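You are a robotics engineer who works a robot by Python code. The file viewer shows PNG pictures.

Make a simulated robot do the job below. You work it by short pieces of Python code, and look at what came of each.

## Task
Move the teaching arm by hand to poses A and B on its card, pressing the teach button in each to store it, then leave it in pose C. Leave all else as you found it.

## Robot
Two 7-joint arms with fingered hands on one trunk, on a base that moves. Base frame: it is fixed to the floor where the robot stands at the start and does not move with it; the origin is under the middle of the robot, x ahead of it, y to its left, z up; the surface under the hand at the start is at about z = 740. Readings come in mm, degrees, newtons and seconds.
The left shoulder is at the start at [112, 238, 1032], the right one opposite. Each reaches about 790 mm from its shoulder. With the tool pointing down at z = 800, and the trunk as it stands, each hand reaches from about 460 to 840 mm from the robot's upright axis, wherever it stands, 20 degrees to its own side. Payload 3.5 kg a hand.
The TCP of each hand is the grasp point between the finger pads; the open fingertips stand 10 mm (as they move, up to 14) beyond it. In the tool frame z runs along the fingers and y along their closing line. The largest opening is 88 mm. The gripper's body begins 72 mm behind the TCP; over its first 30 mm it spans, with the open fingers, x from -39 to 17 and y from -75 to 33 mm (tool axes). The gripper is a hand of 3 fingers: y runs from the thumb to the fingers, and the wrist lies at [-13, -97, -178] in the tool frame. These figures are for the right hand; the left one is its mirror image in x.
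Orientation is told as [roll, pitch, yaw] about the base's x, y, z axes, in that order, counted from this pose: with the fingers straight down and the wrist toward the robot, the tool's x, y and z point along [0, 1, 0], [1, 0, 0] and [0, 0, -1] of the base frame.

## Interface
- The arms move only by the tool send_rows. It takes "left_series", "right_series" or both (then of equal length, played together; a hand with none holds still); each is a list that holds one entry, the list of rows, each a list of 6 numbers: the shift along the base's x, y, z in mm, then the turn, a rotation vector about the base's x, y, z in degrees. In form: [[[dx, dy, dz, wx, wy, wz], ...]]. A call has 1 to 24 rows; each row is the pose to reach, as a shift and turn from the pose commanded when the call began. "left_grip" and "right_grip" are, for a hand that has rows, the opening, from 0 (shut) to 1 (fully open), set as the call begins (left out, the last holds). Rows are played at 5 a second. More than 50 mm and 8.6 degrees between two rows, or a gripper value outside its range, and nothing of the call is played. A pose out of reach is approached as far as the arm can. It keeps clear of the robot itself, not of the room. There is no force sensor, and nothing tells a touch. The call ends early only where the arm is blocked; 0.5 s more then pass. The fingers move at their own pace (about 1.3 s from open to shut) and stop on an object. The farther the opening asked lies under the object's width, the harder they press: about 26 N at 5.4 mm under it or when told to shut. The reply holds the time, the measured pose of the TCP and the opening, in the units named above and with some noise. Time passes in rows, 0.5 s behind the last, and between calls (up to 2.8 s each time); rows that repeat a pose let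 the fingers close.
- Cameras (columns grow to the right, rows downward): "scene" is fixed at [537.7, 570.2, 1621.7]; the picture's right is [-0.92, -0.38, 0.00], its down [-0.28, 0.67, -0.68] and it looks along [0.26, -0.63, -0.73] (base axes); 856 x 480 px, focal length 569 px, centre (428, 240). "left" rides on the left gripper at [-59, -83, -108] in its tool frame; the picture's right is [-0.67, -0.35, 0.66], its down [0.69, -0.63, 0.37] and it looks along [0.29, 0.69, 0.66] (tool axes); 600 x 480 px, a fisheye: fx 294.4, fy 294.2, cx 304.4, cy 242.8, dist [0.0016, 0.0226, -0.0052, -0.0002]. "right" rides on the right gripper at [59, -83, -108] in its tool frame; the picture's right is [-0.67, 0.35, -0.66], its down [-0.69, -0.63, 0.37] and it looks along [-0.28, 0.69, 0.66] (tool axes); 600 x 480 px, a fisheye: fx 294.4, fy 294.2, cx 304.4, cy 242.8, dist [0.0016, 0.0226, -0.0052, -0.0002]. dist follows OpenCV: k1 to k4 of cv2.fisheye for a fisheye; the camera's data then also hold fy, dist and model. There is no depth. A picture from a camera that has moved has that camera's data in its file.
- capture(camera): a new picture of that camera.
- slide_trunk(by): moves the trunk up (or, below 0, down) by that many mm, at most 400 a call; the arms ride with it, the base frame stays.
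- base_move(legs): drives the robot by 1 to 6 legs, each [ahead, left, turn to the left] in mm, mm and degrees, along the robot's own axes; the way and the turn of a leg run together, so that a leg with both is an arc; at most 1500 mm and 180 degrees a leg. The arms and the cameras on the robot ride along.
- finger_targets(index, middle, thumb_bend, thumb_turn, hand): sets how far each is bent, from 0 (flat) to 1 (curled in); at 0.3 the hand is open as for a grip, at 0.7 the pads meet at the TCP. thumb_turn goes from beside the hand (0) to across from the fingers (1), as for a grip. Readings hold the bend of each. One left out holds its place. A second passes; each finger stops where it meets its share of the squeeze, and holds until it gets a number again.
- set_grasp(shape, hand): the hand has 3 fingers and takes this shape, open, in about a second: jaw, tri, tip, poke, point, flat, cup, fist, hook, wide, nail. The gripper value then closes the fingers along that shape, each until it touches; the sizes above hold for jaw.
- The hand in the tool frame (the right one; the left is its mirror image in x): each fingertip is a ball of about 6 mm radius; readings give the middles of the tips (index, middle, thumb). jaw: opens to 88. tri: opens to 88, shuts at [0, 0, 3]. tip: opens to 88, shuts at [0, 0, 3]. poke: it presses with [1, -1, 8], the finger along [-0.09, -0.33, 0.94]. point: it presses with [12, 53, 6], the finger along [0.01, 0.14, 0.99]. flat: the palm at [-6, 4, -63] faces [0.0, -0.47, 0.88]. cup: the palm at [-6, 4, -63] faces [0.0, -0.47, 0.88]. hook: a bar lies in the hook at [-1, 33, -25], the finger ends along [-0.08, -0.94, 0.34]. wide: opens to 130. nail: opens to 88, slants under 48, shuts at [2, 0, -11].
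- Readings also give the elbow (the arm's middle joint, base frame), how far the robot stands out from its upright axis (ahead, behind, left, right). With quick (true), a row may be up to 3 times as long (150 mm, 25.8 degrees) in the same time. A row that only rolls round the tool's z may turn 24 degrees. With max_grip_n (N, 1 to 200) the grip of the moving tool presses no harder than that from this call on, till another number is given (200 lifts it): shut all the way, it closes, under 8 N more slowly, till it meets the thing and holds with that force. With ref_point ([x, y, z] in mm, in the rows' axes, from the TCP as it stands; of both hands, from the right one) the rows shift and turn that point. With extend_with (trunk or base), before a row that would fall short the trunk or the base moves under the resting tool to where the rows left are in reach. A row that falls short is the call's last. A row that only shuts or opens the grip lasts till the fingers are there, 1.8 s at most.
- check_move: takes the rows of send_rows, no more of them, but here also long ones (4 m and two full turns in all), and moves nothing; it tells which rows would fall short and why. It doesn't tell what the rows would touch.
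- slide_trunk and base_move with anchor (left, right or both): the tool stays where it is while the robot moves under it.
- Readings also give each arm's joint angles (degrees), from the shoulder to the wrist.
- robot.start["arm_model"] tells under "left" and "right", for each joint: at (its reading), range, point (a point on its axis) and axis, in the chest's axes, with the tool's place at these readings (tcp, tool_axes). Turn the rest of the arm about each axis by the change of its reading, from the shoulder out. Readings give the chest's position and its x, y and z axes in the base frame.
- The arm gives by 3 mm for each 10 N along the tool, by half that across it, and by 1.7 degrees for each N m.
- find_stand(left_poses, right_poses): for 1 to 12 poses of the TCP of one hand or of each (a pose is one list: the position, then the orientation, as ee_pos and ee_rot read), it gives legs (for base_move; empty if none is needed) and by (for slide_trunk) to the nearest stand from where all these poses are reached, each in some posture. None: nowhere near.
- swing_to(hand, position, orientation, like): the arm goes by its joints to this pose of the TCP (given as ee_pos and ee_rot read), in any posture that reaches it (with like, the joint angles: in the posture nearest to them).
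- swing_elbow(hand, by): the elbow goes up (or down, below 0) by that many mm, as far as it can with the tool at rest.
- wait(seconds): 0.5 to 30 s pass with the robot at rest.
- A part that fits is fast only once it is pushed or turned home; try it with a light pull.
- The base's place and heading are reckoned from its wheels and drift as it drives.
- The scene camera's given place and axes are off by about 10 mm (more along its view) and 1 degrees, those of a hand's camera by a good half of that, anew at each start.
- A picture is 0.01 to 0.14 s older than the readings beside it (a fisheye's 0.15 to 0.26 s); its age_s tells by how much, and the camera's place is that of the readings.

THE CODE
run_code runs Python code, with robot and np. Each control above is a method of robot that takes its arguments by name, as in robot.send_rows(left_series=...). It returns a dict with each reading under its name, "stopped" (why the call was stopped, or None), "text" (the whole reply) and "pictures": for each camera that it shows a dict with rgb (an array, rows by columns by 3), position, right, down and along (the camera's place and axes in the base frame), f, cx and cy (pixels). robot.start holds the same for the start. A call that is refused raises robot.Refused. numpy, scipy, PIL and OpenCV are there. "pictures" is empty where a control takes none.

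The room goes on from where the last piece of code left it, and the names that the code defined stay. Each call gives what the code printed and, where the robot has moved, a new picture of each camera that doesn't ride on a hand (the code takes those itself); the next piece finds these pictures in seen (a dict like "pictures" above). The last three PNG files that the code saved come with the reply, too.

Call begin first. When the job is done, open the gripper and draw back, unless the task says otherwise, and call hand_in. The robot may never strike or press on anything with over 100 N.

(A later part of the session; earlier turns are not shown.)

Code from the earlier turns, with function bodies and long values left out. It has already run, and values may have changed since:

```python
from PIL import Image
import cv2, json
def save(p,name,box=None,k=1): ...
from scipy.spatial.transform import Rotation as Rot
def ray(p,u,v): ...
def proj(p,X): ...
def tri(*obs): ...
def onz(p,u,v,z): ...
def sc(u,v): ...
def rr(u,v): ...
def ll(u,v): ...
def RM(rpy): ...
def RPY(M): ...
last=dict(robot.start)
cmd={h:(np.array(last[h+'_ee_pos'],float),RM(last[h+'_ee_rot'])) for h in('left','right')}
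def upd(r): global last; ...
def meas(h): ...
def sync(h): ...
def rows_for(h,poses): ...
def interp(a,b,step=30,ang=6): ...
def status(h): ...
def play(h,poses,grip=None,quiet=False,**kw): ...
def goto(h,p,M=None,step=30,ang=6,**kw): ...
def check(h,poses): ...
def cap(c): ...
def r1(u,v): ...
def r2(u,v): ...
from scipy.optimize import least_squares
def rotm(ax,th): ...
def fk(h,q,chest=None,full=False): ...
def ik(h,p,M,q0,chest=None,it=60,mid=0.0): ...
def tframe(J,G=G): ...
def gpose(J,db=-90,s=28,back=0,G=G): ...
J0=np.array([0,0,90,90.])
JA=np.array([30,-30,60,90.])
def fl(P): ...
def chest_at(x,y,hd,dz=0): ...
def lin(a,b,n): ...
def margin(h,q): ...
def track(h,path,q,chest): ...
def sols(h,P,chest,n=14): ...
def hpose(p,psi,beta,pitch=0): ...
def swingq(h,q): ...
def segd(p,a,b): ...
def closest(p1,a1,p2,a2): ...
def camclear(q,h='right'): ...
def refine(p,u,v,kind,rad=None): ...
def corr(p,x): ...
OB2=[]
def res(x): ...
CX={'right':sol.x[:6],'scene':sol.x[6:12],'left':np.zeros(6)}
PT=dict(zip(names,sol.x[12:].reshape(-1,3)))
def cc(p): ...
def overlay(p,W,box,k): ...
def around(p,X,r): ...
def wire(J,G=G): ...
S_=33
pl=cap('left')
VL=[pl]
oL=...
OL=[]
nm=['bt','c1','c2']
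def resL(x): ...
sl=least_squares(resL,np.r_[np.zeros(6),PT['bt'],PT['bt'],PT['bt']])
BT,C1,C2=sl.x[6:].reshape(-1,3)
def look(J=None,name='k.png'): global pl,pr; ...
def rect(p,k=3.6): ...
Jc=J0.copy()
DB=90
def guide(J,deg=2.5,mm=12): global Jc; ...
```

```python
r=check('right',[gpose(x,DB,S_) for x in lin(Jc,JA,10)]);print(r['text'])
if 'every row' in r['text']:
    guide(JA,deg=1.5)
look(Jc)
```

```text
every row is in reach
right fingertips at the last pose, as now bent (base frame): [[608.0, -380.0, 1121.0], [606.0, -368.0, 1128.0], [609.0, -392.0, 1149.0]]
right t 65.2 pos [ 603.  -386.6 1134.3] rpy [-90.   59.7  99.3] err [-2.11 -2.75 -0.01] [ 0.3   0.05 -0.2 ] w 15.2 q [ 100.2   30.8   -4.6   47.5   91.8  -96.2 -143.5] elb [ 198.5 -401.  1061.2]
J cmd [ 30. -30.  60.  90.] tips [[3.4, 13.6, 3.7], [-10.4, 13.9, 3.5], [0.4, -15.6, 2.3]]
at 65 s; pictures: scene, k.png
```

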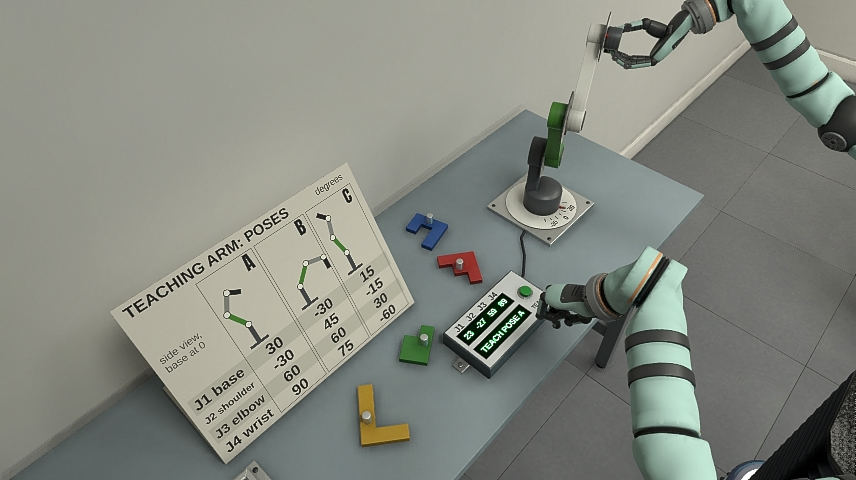

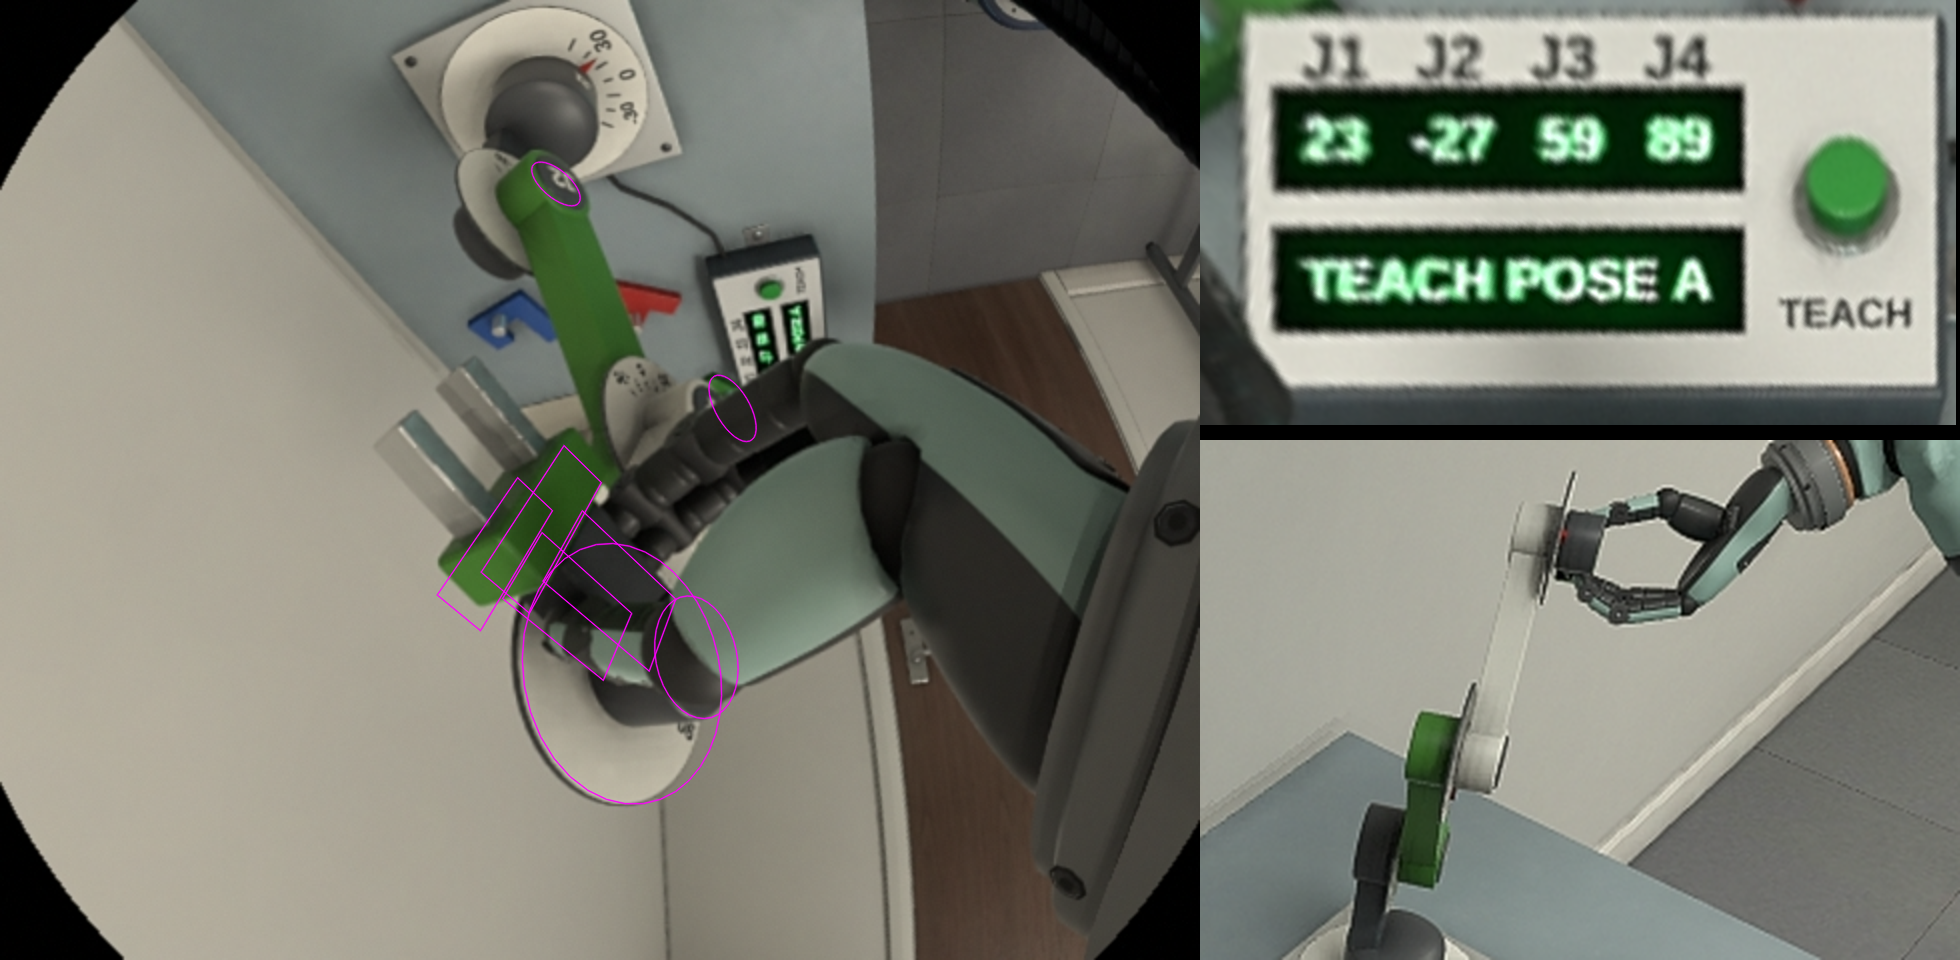

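```python
guide([30.5,0,65,90],deg=2)
look(Jc)
```

```text
STOP None
time: 66.7
left_ee_pos: [561.0, 41.4, 880.0]
left_ee_rot: [0.0, -0.2, -5.0]
left_grip_width: 0.0
left_shape: poke
left_bend: [0.71, 0.93, 1.0, 1.0]
left_fingertips: [[-2.1, 0.5, 1.7], [8.5, -2.9, -40.1], [-5.1, -2.5, -34.1]]
left_joint angles: [74.6, 70.4, -46.5, 109.8, 85.3, -102.9, 100.8]
left_elbow: [358.6, 328.8, 1017.4]
right_ee_pos: [615.1, -426.0, 1124.0]
right_ee_rot: [-89.7, 48.3, 100.2]
right_grip_width: 14.8
right_shape: jaw
right_bend: [0.65, 0.63, 0.6, 1.0]
right_fingertips: [[5.4, 12.7, 3.2], [-10.4, 13.9, 3.5], [-4.2, -16.9, 1.3]]
right_joint angles: [112.2, 31.9, 0.8, 14.2, 95.3, -91.6, -160.3]
right_elbow: [193.8, -390.0, 1125.9]
right hand out of reach, approached as far as the arm can: row 6 (row 6: the arm is stretched; short by 10.0 mm and 2.0 degrees)
right joints allow a turn about the tool's z of: [0.0, -280.0]
trunk travel left (down, up): [-126.0, 328.0]
robot x, y, heading: [-95.0, 2.4, -19.9]
stands out: [832.0, 265.0, 536.0, 338.0]
chest position: [-39.6, -18.9, 1040.1]
chest axes: [[0.9, -0.3304, -0.2843], [0.3441, 0.9389, -0.0017], [0.2675, -0.0963, 0.9587]]
right t 66.7 pos [ 615.1 -426.  1124. ] rpy [-89.7  48.3 100.2] err [-11.56  79.12  44.05] [-22.98  -3.85   0.02] w 14.8 q [ 112.2   31.9    0.8   14.2   95.3  -91.6 -160.3] elb [ 193.8 -390.  1125.9]
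J cmd [ 30. -30.  60.  90.] tips [[5.4, 12.7, 3.2], [-10.4, 13.9, 3.5], [-4.2, -16.9, 1.3]]
at 67 s; pictures: scene, k.png
```

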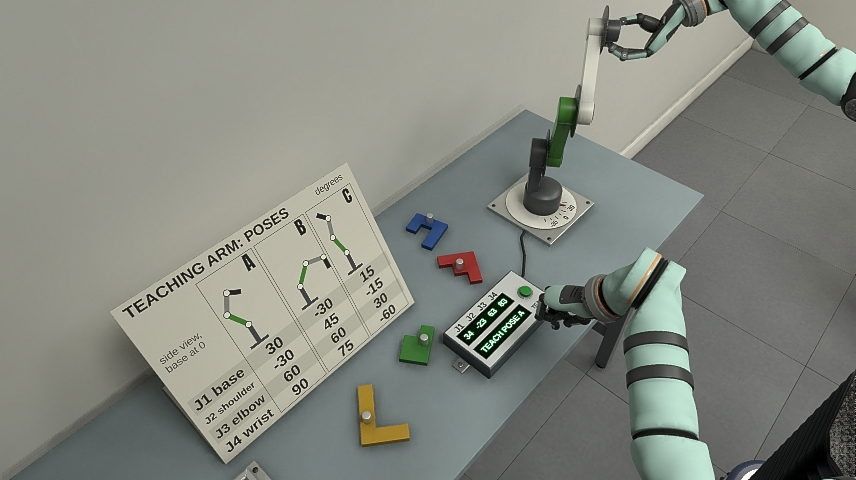

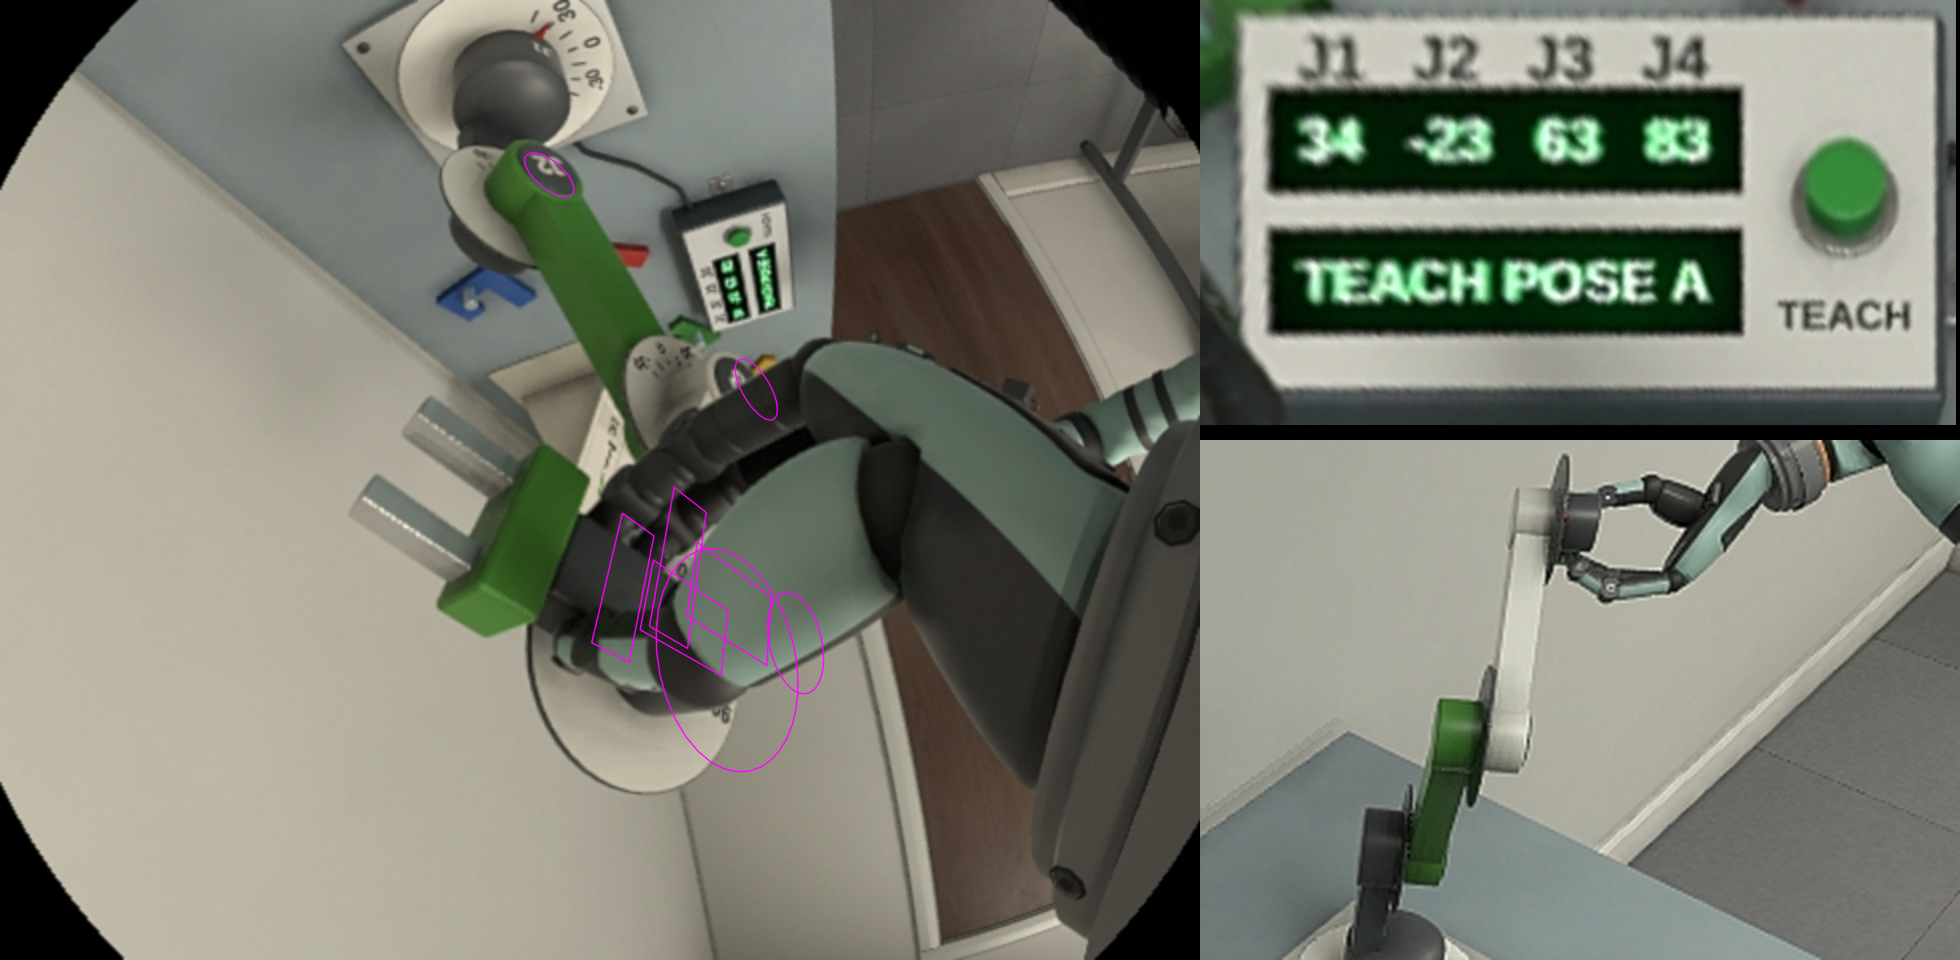

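```python
def link(J): return gpose(np.array(J,float),DB,S_)
def servo(Jnow,Jto,deg=1.5,mm=8,use='cmd',hold=1,dry=False,keep=1.0):
    global Jc
    Jnow=np.array(Jnow,float);Jto=np.array(Jto,float)
    p0,M0=link(Jnow);pc,Mc=cmd['right'] if use=='cmd' else meas('right')
    t=M0.T@(pc-p0);rv=Rot.from_matrix(M0.T@Mc).as_rotvec()
    print('grip offset',t,np.degrees(rv))
    dphi=abs((Jto-Jnow)[1:].sum())
    n=int(np.ceil(max(np.abs(Jto-Jnow).max()/deg,dphi/(deg*1.6),np.linalg.norm(link(Jto)[0]-p0)/mm,1)))
    path=[]
    for i,x in enumerate(lin(Jnow,Jto,n)):
        p,M=link(x);f=1+(keep-1)*(i+1)/n
        path.append((p+M@t,M@Rot.from_rotvec(rv*f).as_matrix()))
    idx=np.unique(np.linspace(0,n-1,min(n,20)).round().astype(int))
    r=check('right',[path[i] for i in idx])
    if 'every row' not in r['text']: print(r['text']);return False
    if dry: print('in reach');return True
    ok=play('right',path+[path[-1]]*hold)
    Jc=Jto;print('tips',last['right_fingertips']);return ok
play('right',[cmd['right']])
servo([34,-23,63,83],JA,deg=1)
look(JA)
```

```text
right t 67.4 pos [ 614.9 -425.1 1123.6] rpy [-89.8  48.5 100.1] err [-0.2  0.9 -0.4] [-0.19 -0.1  -0.03] w 14.3 q [ 112.5   31.9    0.8   13.5   95.3  -91.4 -161.2] elb [ 197.2 -388.8 1127.2]
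grip offset [ 3.22  2.07 -1.27] [1.98 2.93 8.7 ]
right t 69.2 pos [ 599.7 -388.5 1130.4] rpy [-90.6  51.6  94.9] err [-4.45 -2.71 -0.51] [-0.27 -0.42 -0.6 ] w 14.0 q [  96.7   29.4   -0.1   52.8   89.9  -95.6 -135.1] elb [ 201.  -401.8 1038.1]
tips [[2.8, 11.4, 3.9], [-10.4, 13.9, 3.5], [-1.9, -17.0, 2.3]]
at 69 s; pictures: scene, k.png
```

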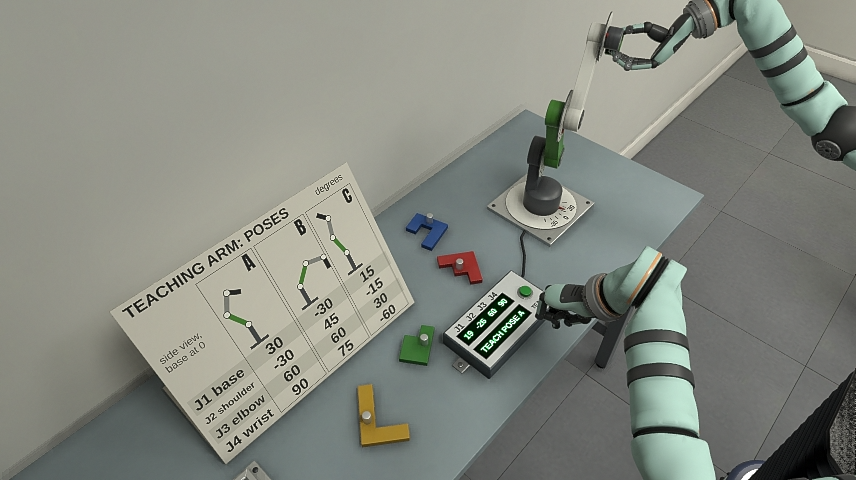

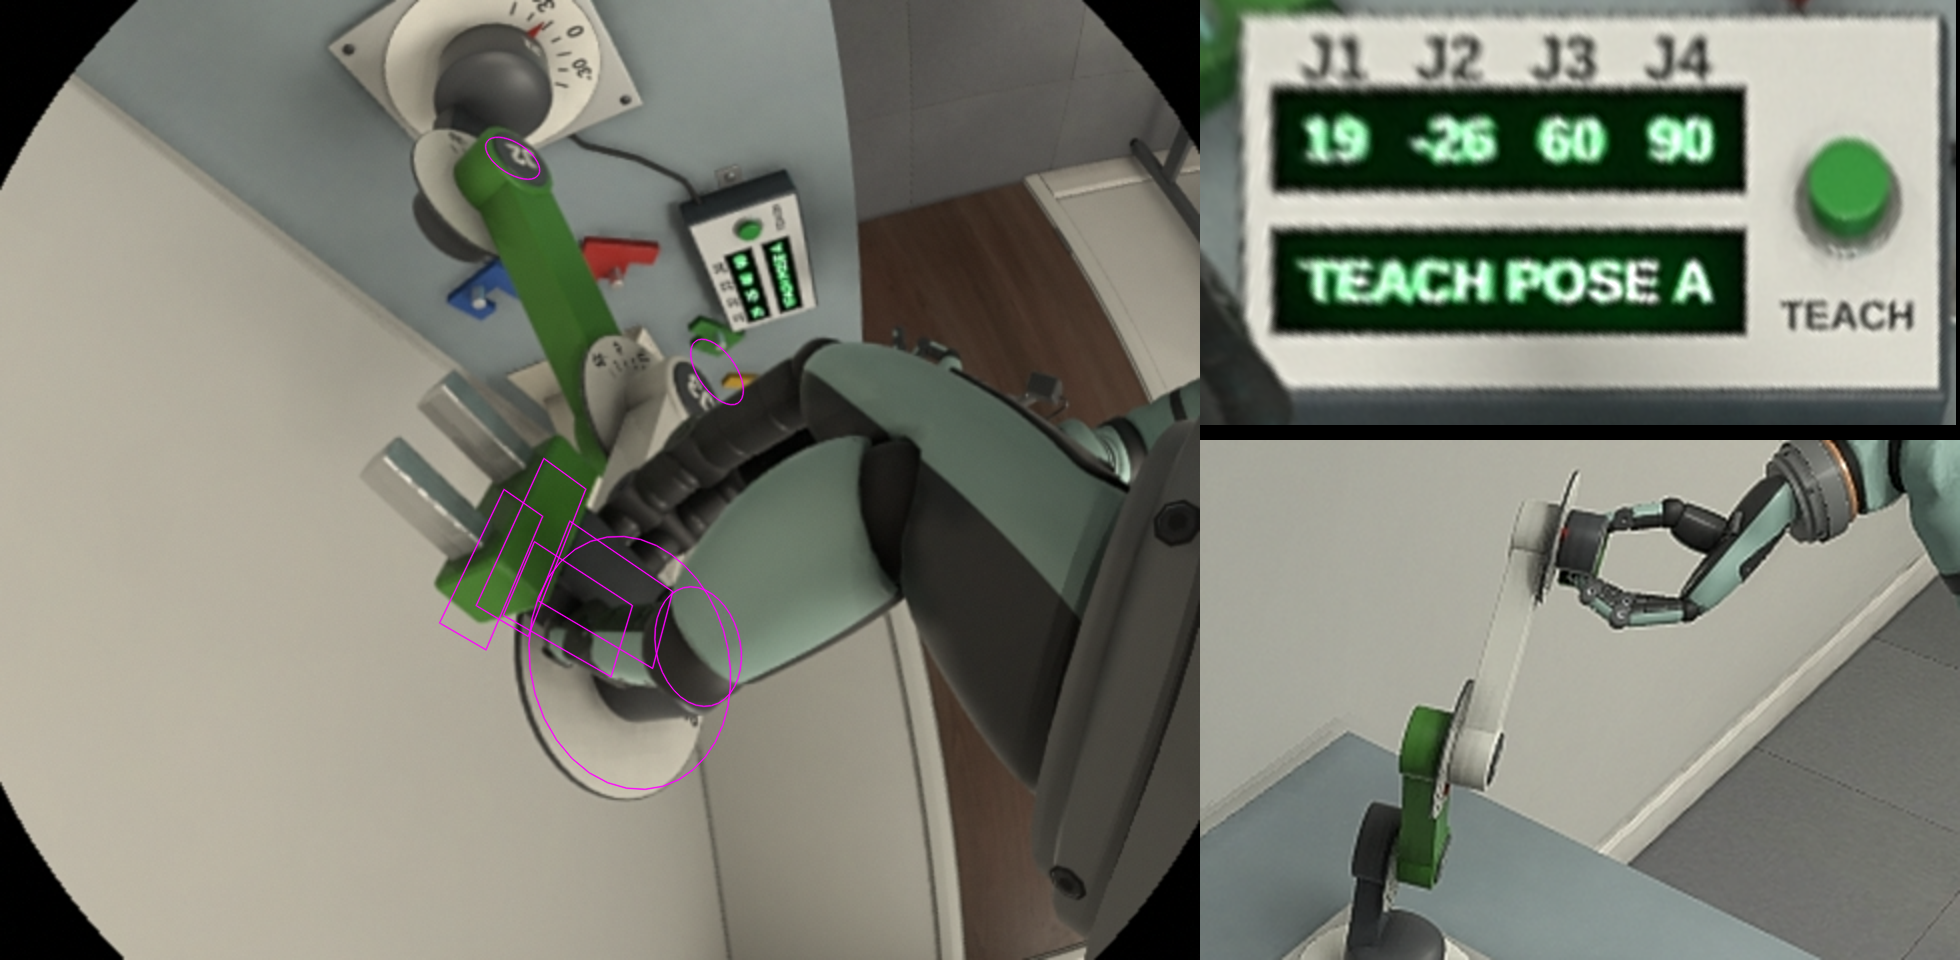

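```python
servo([19,-26,60,90],[19,-30,60,90],deg=0.7)
def disp(name='d.png'):
    global pl
    pl=cap('left');Image.fromarray(rect(pl)).save(name)
disp()
```

```text
grip offset [-0.5   2.14  4.02] [-4.44 -6.01  4.7 ]
right t 70.7 pos [ 600.7 -371.4 1130.7] rpy [-89.9  55.3  95.5] err [-3.89 -2.46 -2.02] [ 0.01 -0.48 -0.53] w 14.0 q [  97.1   28.4   -2.4   54.8   87.7  -96.1 -133.8] elb [ 203.1 -397.9 1040.4]
tips [[2.8, 11.4, 3.9], [-10.4, 13.9, 3.5], [-1.9, -17.0, 2.3]]
at 71 s; pictures: scene, d.png
```

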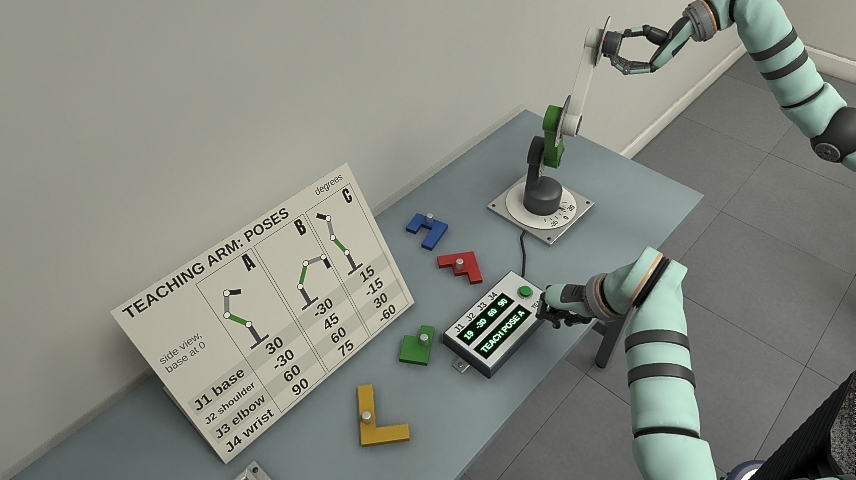

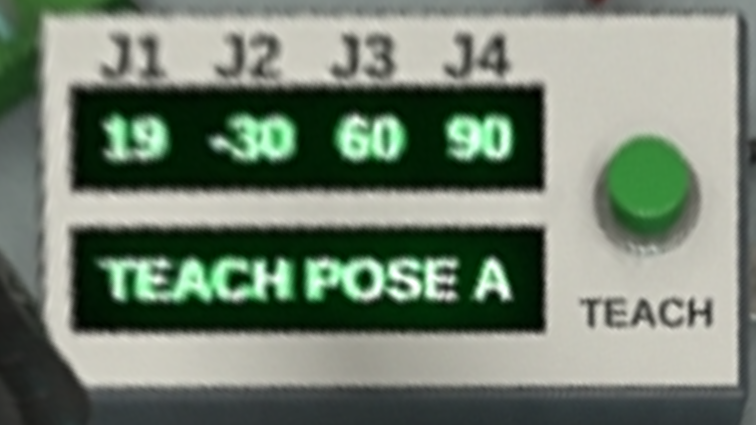

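```python
servo([19,-30,60,90],[30,-30,60,90],deg=1.2,keep=0.5)
disp()
```

```text
grip offset [-0.5   2.14  4.02] [-4.44 -6.01  4.7 ]
right t 73.0 pos [ 604.6 -382.3 1130.9] rpy [-90.1  57.7 102.9] err [-4.23 -0.59 -1.82] [ 0.03 -0.4  -0.24] w 13.7 q [ 101.8   29.2    0.1   42.2   92.9  -99.  -147.5] elb [ 203.7 -393.8 1065.5]
tips [[3.4, 13.3, 3.7], [-10.4, 13.9, 3.5], [0.2, -17.2, 2.0]]
at 73 s; pictures: scene, d.png
```

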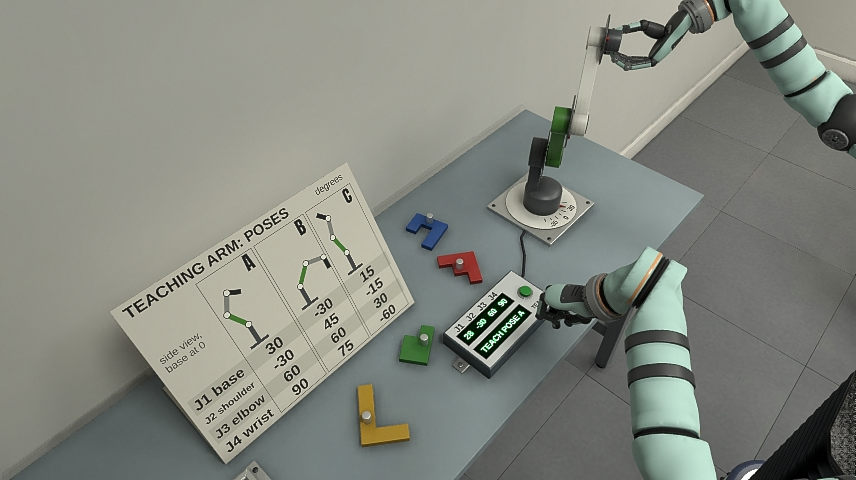

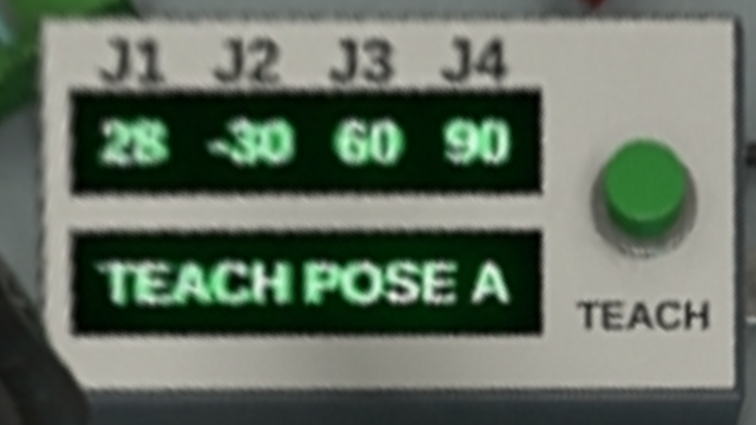

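```python
servo([28,-30,60,90],[30,-30,60,90],deg=0.7)
disp()
```

```text
grip offset [1.54 0.95 4.67] [-3.26 -4.72  2.34]
right t 74.0 pos [ 604.8 -384.6 1132.1] rpy [-89.8  57.9 105.2] err [-5.06 -0.67 -0.62] [-0.19 -0.3  -0.19] w 13.8 q [ 104.1   29.3    0.9   37.    94.   -99.8 -151.7] elb [ 204.9 -390.6 1077.9]
tips [[3.4, 13.3, 3.7], [-10.4, 13.9, 3.5], [0.2, -17.2, 2.0]]
at 74 s; pictures: scene, d.png
```

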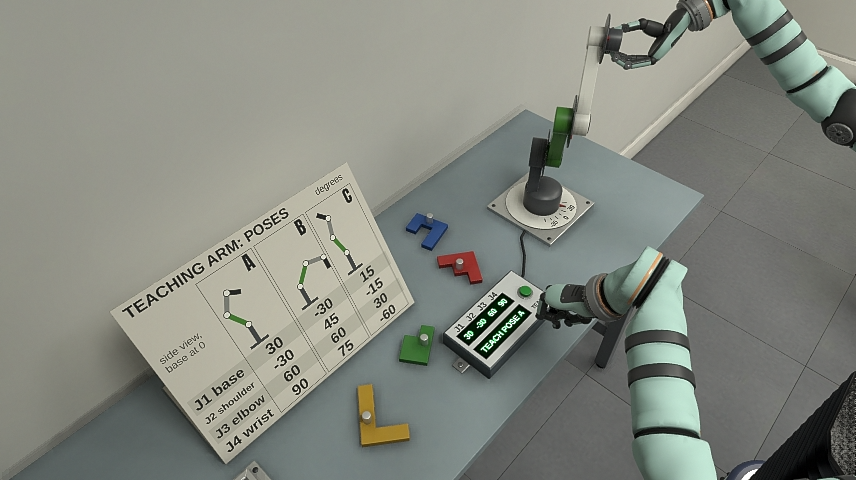

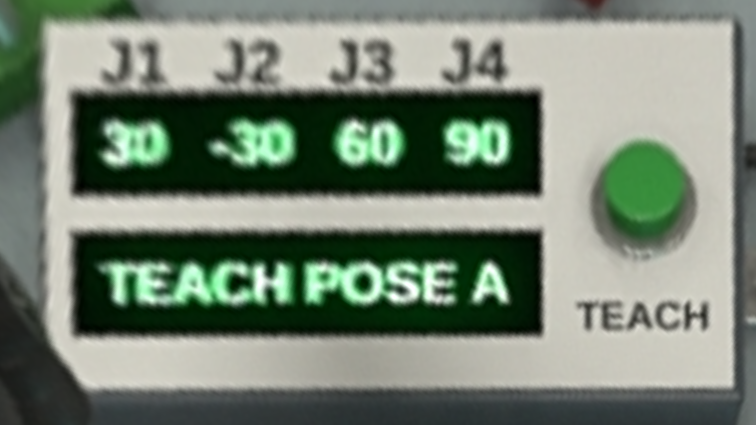

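```python
aA=tframe(JA)[0]
goto('right',cmd['right'][0]-4*aA,step=2)
play('right',[cmd['right']]*3,grip=0.55)
goto('right',cmd['right'][0]-45*aA,step=8)
look(JA)
```

```text
right t 74.7 pos [ 605.5 -386.  1131.6] rpy [-89.9  57.9 105.1] err [-0.41 -1.41 -1.12] [-0.18 -0.35 -0.2 ] w 13.7 q [ 103.4   29.5    1.    38.5   94.3 -100.3 -150.8] elb [ 200.8 -392.9 1076.7]
right t 77.3 pos [ 602.5 -385.3 1130.9] rpy [-89.8  57.9 105.2] err [-3.41 -0.71 -1.82] [-0.19 -0.3  -0.19] w 47.7 q [ 102.9   29.5    1.1   39.4   94.6 -100.8 -150.2] elb [ 201.7 -394.1 1071.2]
right t 79.6 pos [ 558.7 -393.7 1132.9] rpy [-89.8  57.8 105.2] err [-2.83 -1.68  0.18] [-0.09 -0.27 -0.19] w 47.7 q [  93.4   33.2    2.    59.7  101.9 -109.  -136.6] elb [ 188.7 -424.3 1032. ]
at 80 s; pictures: scene, k.png
```

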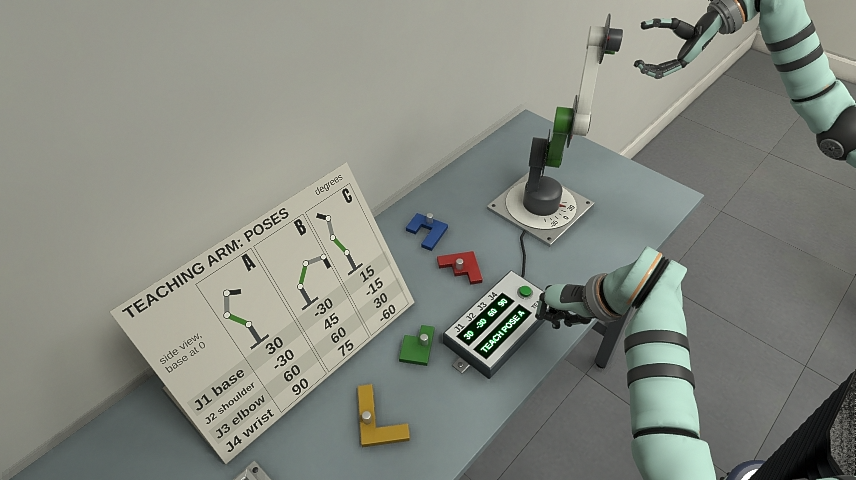

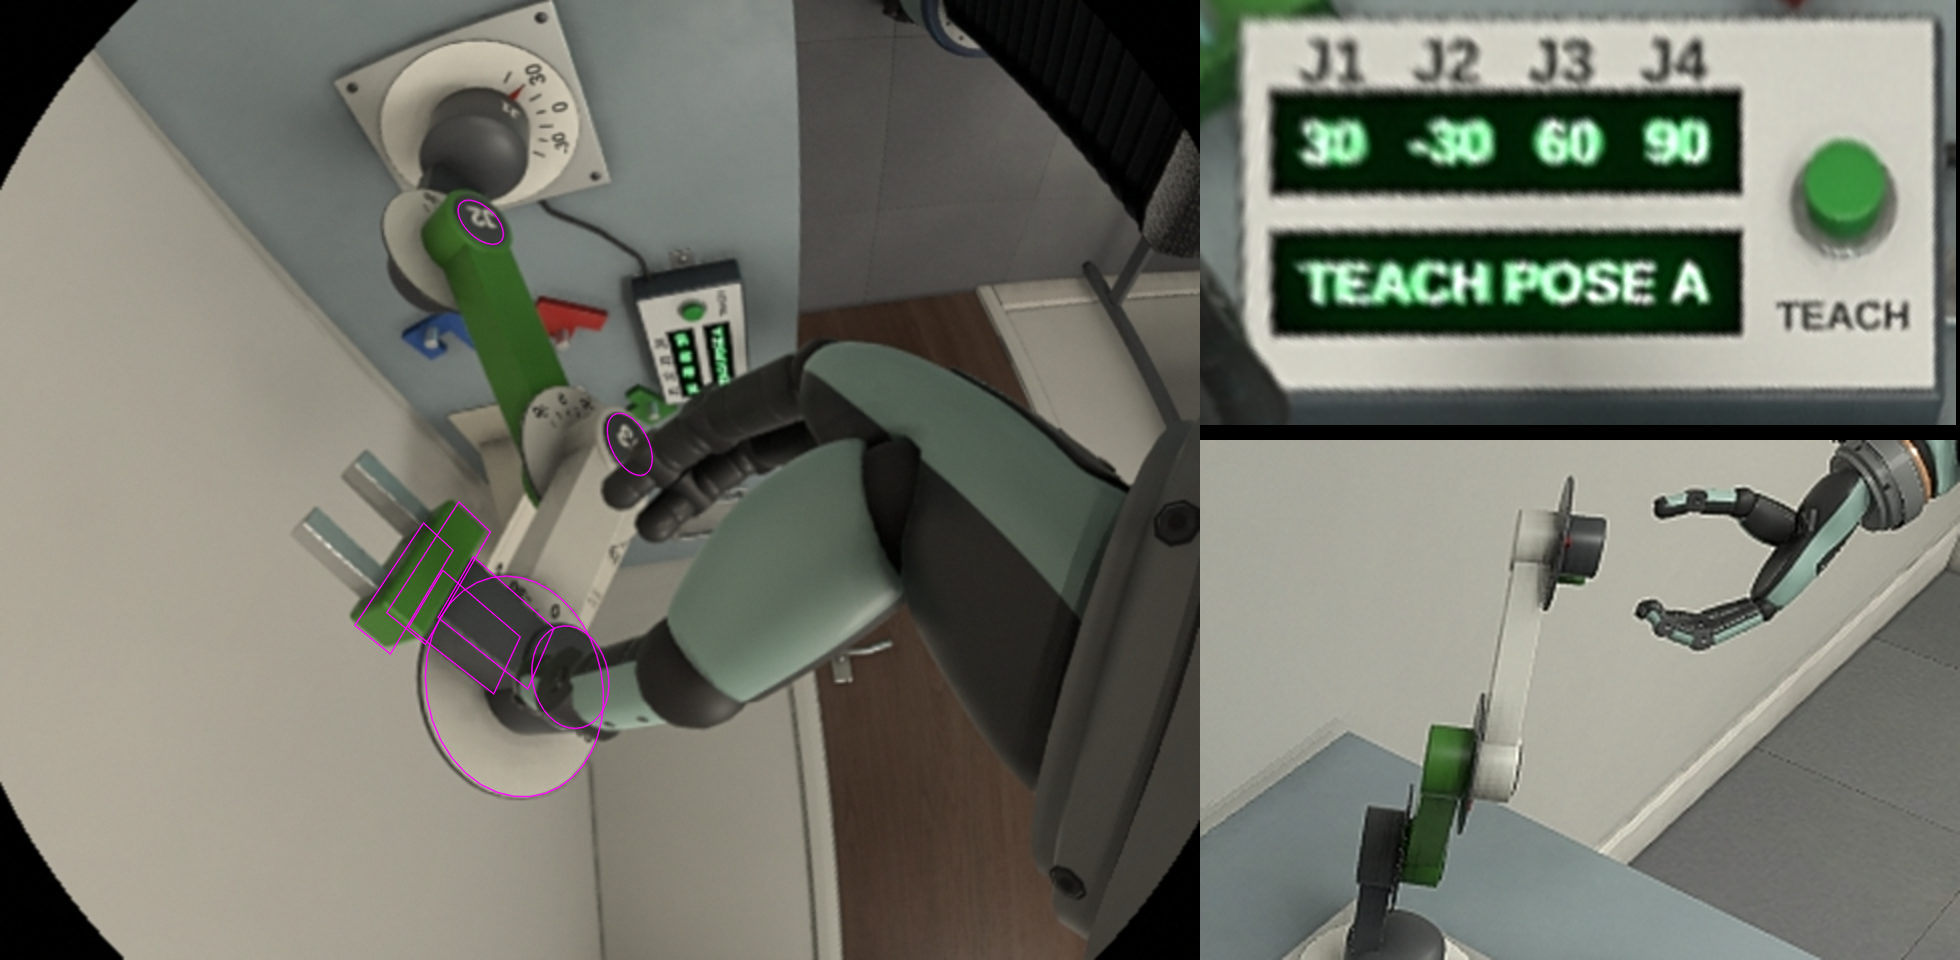

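```python
Lview=cmd['left']
Mb=RM((0,-12,-15))
def tipc():
    p,M=meas('left');return p+M@np.array(last['left_fingertips'][0])
def bpose(h,dxy=(0,0)):
    return np.r_[BT[:2]+dxy,781+6+h]-Mb@np.array([-2.1,0.5,1.7]),Mb
print(check('left',[bpose(70),bpose(20),bpose(-8)])['text'])
goto('left',*bpose(70),step=25);goto('left',*bpose(20),step=12)
upd(robot.wait(seconds=0.5))
print('tip',tipc(),last['left_fingertips'])
pl=cap('left')
W=[np.array([np.r_[BT[:2],781]+11*np.array([np.cos(x),np.sin(x),0]) for x in np.linspace(0,6.3,30)]),np.array([tipc(),np.r_[tipc()[:2],781]]),np.array([tipc()+6*(np.cos(x)*pl['right']+np.sin(x)*pl['down']) for x in np.linspace(0,6.3,20)])]
Image.fromarray(overlay(pl,W,(180,180,460,420),4)).save('l.png')
```

```text
every row is in reach
left fingertips at the last pose, as now bent (base frame): [[631.0, -82.0, 780.0], [622.0, -69.0, 820.0], [620.0, -82.0, 814.0]]
left t 81.5 pos [631.7 -79.2 859.1] rpy [  0.1 -12.2 -15. ] err [-0.38  0.86  0.54] [ 0.04 -0.22  0.02] w 0.0 q [ 79.   49.4 -50.2  88.7  59.5 -86.1  84.8] elb [385.2 229.5 975.2]
left t 83.0 pos [630.8 -78.4 807.4] rpy [  0.1 -12.2 -14.9] err [-1.28  1.66 -1.16] [ 0.04 -0.22  0.12] w 0.0 q [ 74.5  47.2 -51.8  86.8  52.4 -80.5  85. ] elb [377.1 228.4 950. ]
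tip [630.98 -80.84 805.84] [[-2.1, 0.5, 1.7], [8.5, -2.9, -40.1], [-5.1, -2.5, -34.1]]
at 83 s; pictures: scene, l.png
```

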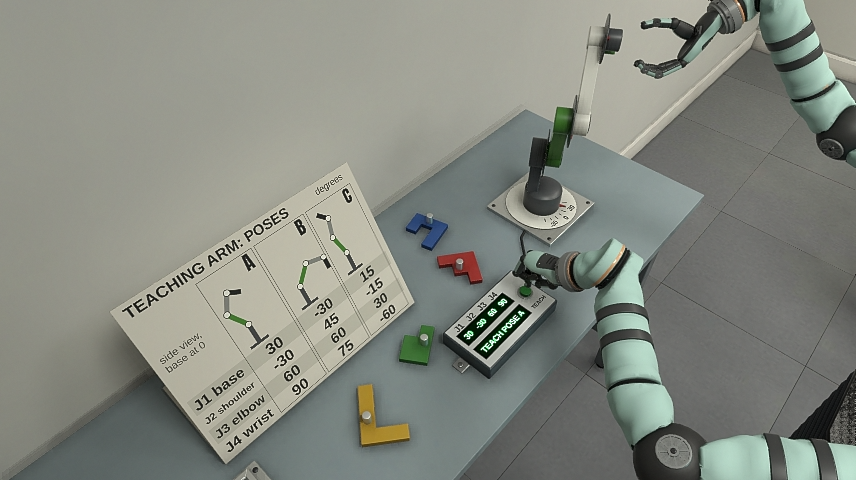

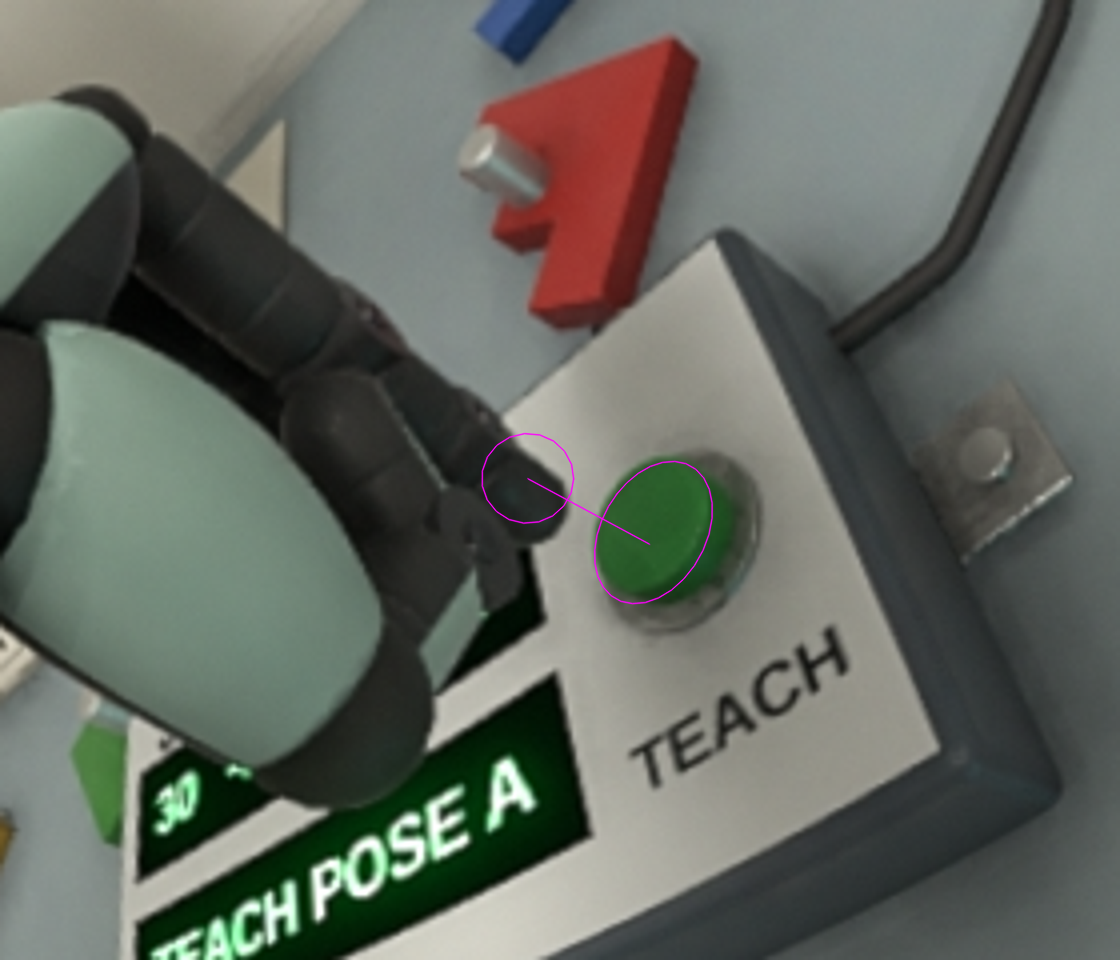

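```python
dxy=np.array([2.5,-1.0])
goto('left',*bpose(3,dxy),step=5)
ims=[]
for h in(-1,-4):
    goto('left',*bpose(h,dxy),step=2,quiet=True);print(h,'tip',tipc(),last['left_fingertips'][0])
    pl=cap('left');ims.append(np.array(Image.fromarray(pl['rgb']).crop((160,230,420,480)).resize((780,750),Image.BICUBIC)))
Image.fromarray(np.hstack(ims)).save('l.png')
```

```text
left t 84.7 pos [632.  -79.7 792.7] rpy [  0.1 -12.2 -15. ] err [-2.58  1.36  1.14] [ 0.04 -0.22  0.02] w 0.0 q [ 73.5  45.9 -52.4  84.8  50.1 -78.   84.3] elb [377.6 223.5 942.7]
-1 tip [632.98 -82.9  786.23] [-2.1, -0.5, 1.9]
-4 tip [634.1  -83.09 785.08] [-1.2, 1.5, 2.9]
at 86 s; pictures: scene, l.png
```

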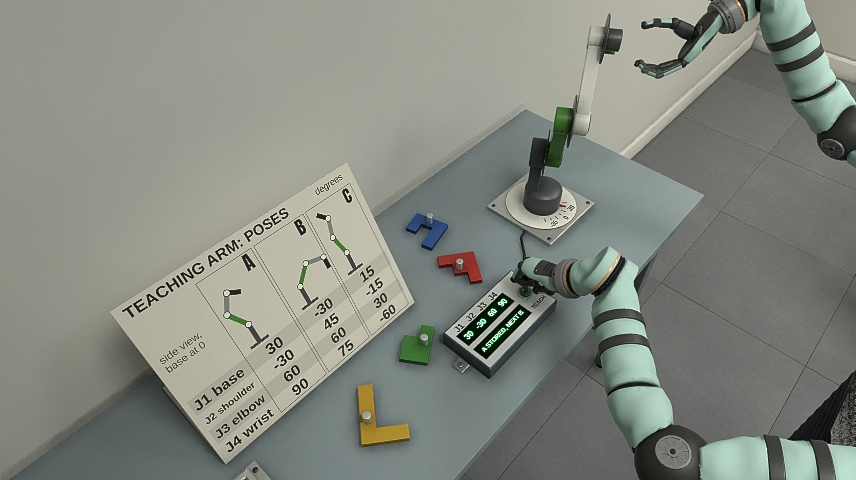

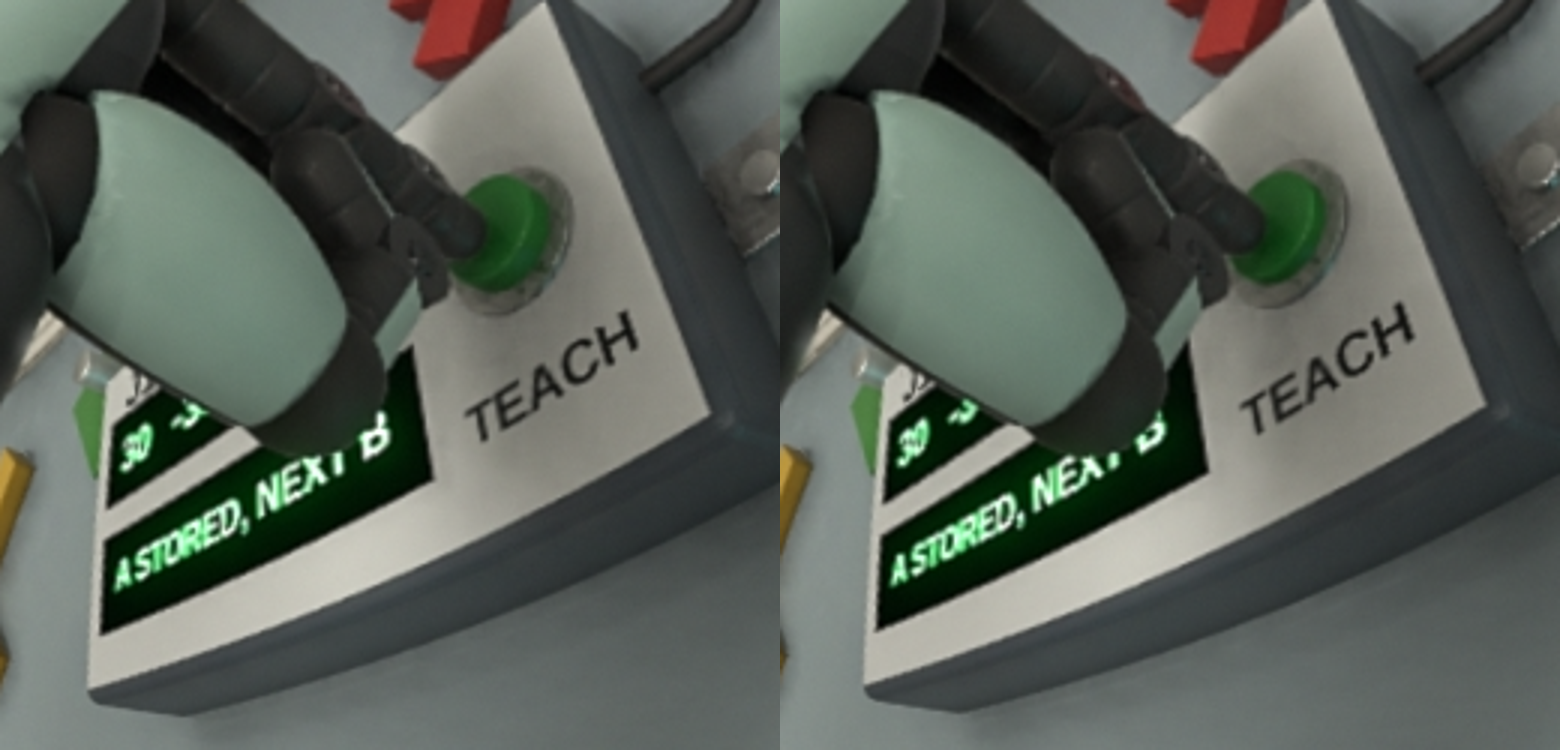

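```python
goto('left',*bpose(25,dxy),step=15,quiet=True);goto('left',*bpose(70,dxy),step=20,quiet=True);goto('left',*Lview,step=25)
goto('right',*gpose(JA,90,S_,back=25),step=8)
goto('right',*gpose(JA,90,S_,back=0),step=6)
play('right',[cmd['right']])
look(JA)
```

```text
left t 90.1 pos [560.8  41.2 879.3] rpy [ 0.  -0.3 -4.9] err [ 0.8  1.2 -0.7] [-0.03 -0.3   0.1 ] w 0.0 q [  73.1   69.4  -44.3  109.6   85.1 -104.4  100.5] elb [ 358.5  327.  1009.3]
right t 91.2 pos [ 576.  -390.3 1134. ] rpy [-90.7  60.   98.9] err [-4.45 -2.32 -0.31] [ 0.06 -0.35  0.01] w 47.7 q [  95.    31.6   -0.4   59.1   93.1 -103.1 -136.4] elb [ 194.2 -413.  1031.8]
right t 92.6 pos [ 600.  -386.5 1133.9] rpy [-90.4  60.   98.8] err [-5.11 -2.65 -0.41] [ 0.03 -0.2  -0.35] w 47.7 q [  99.5   29.5   -1.1   49.2   89.3  -98.3 -142.7] elb [ 204.9 -399.3 1053.7]
right t 92.8 pos [ 599.9 -386.7 1133.9] rpy [-90.5  60.   98.7] err [-5.21 -2.85 -0.41] [ 0.04 -0.25 -0.37] w 47.7 q [  99.5   29.5   -1.1   49.2   89.3  -98.3 -142.6] elb [ 204.9 -399.3 1053.7]
at 93 s; pictures: scene, k.png
```

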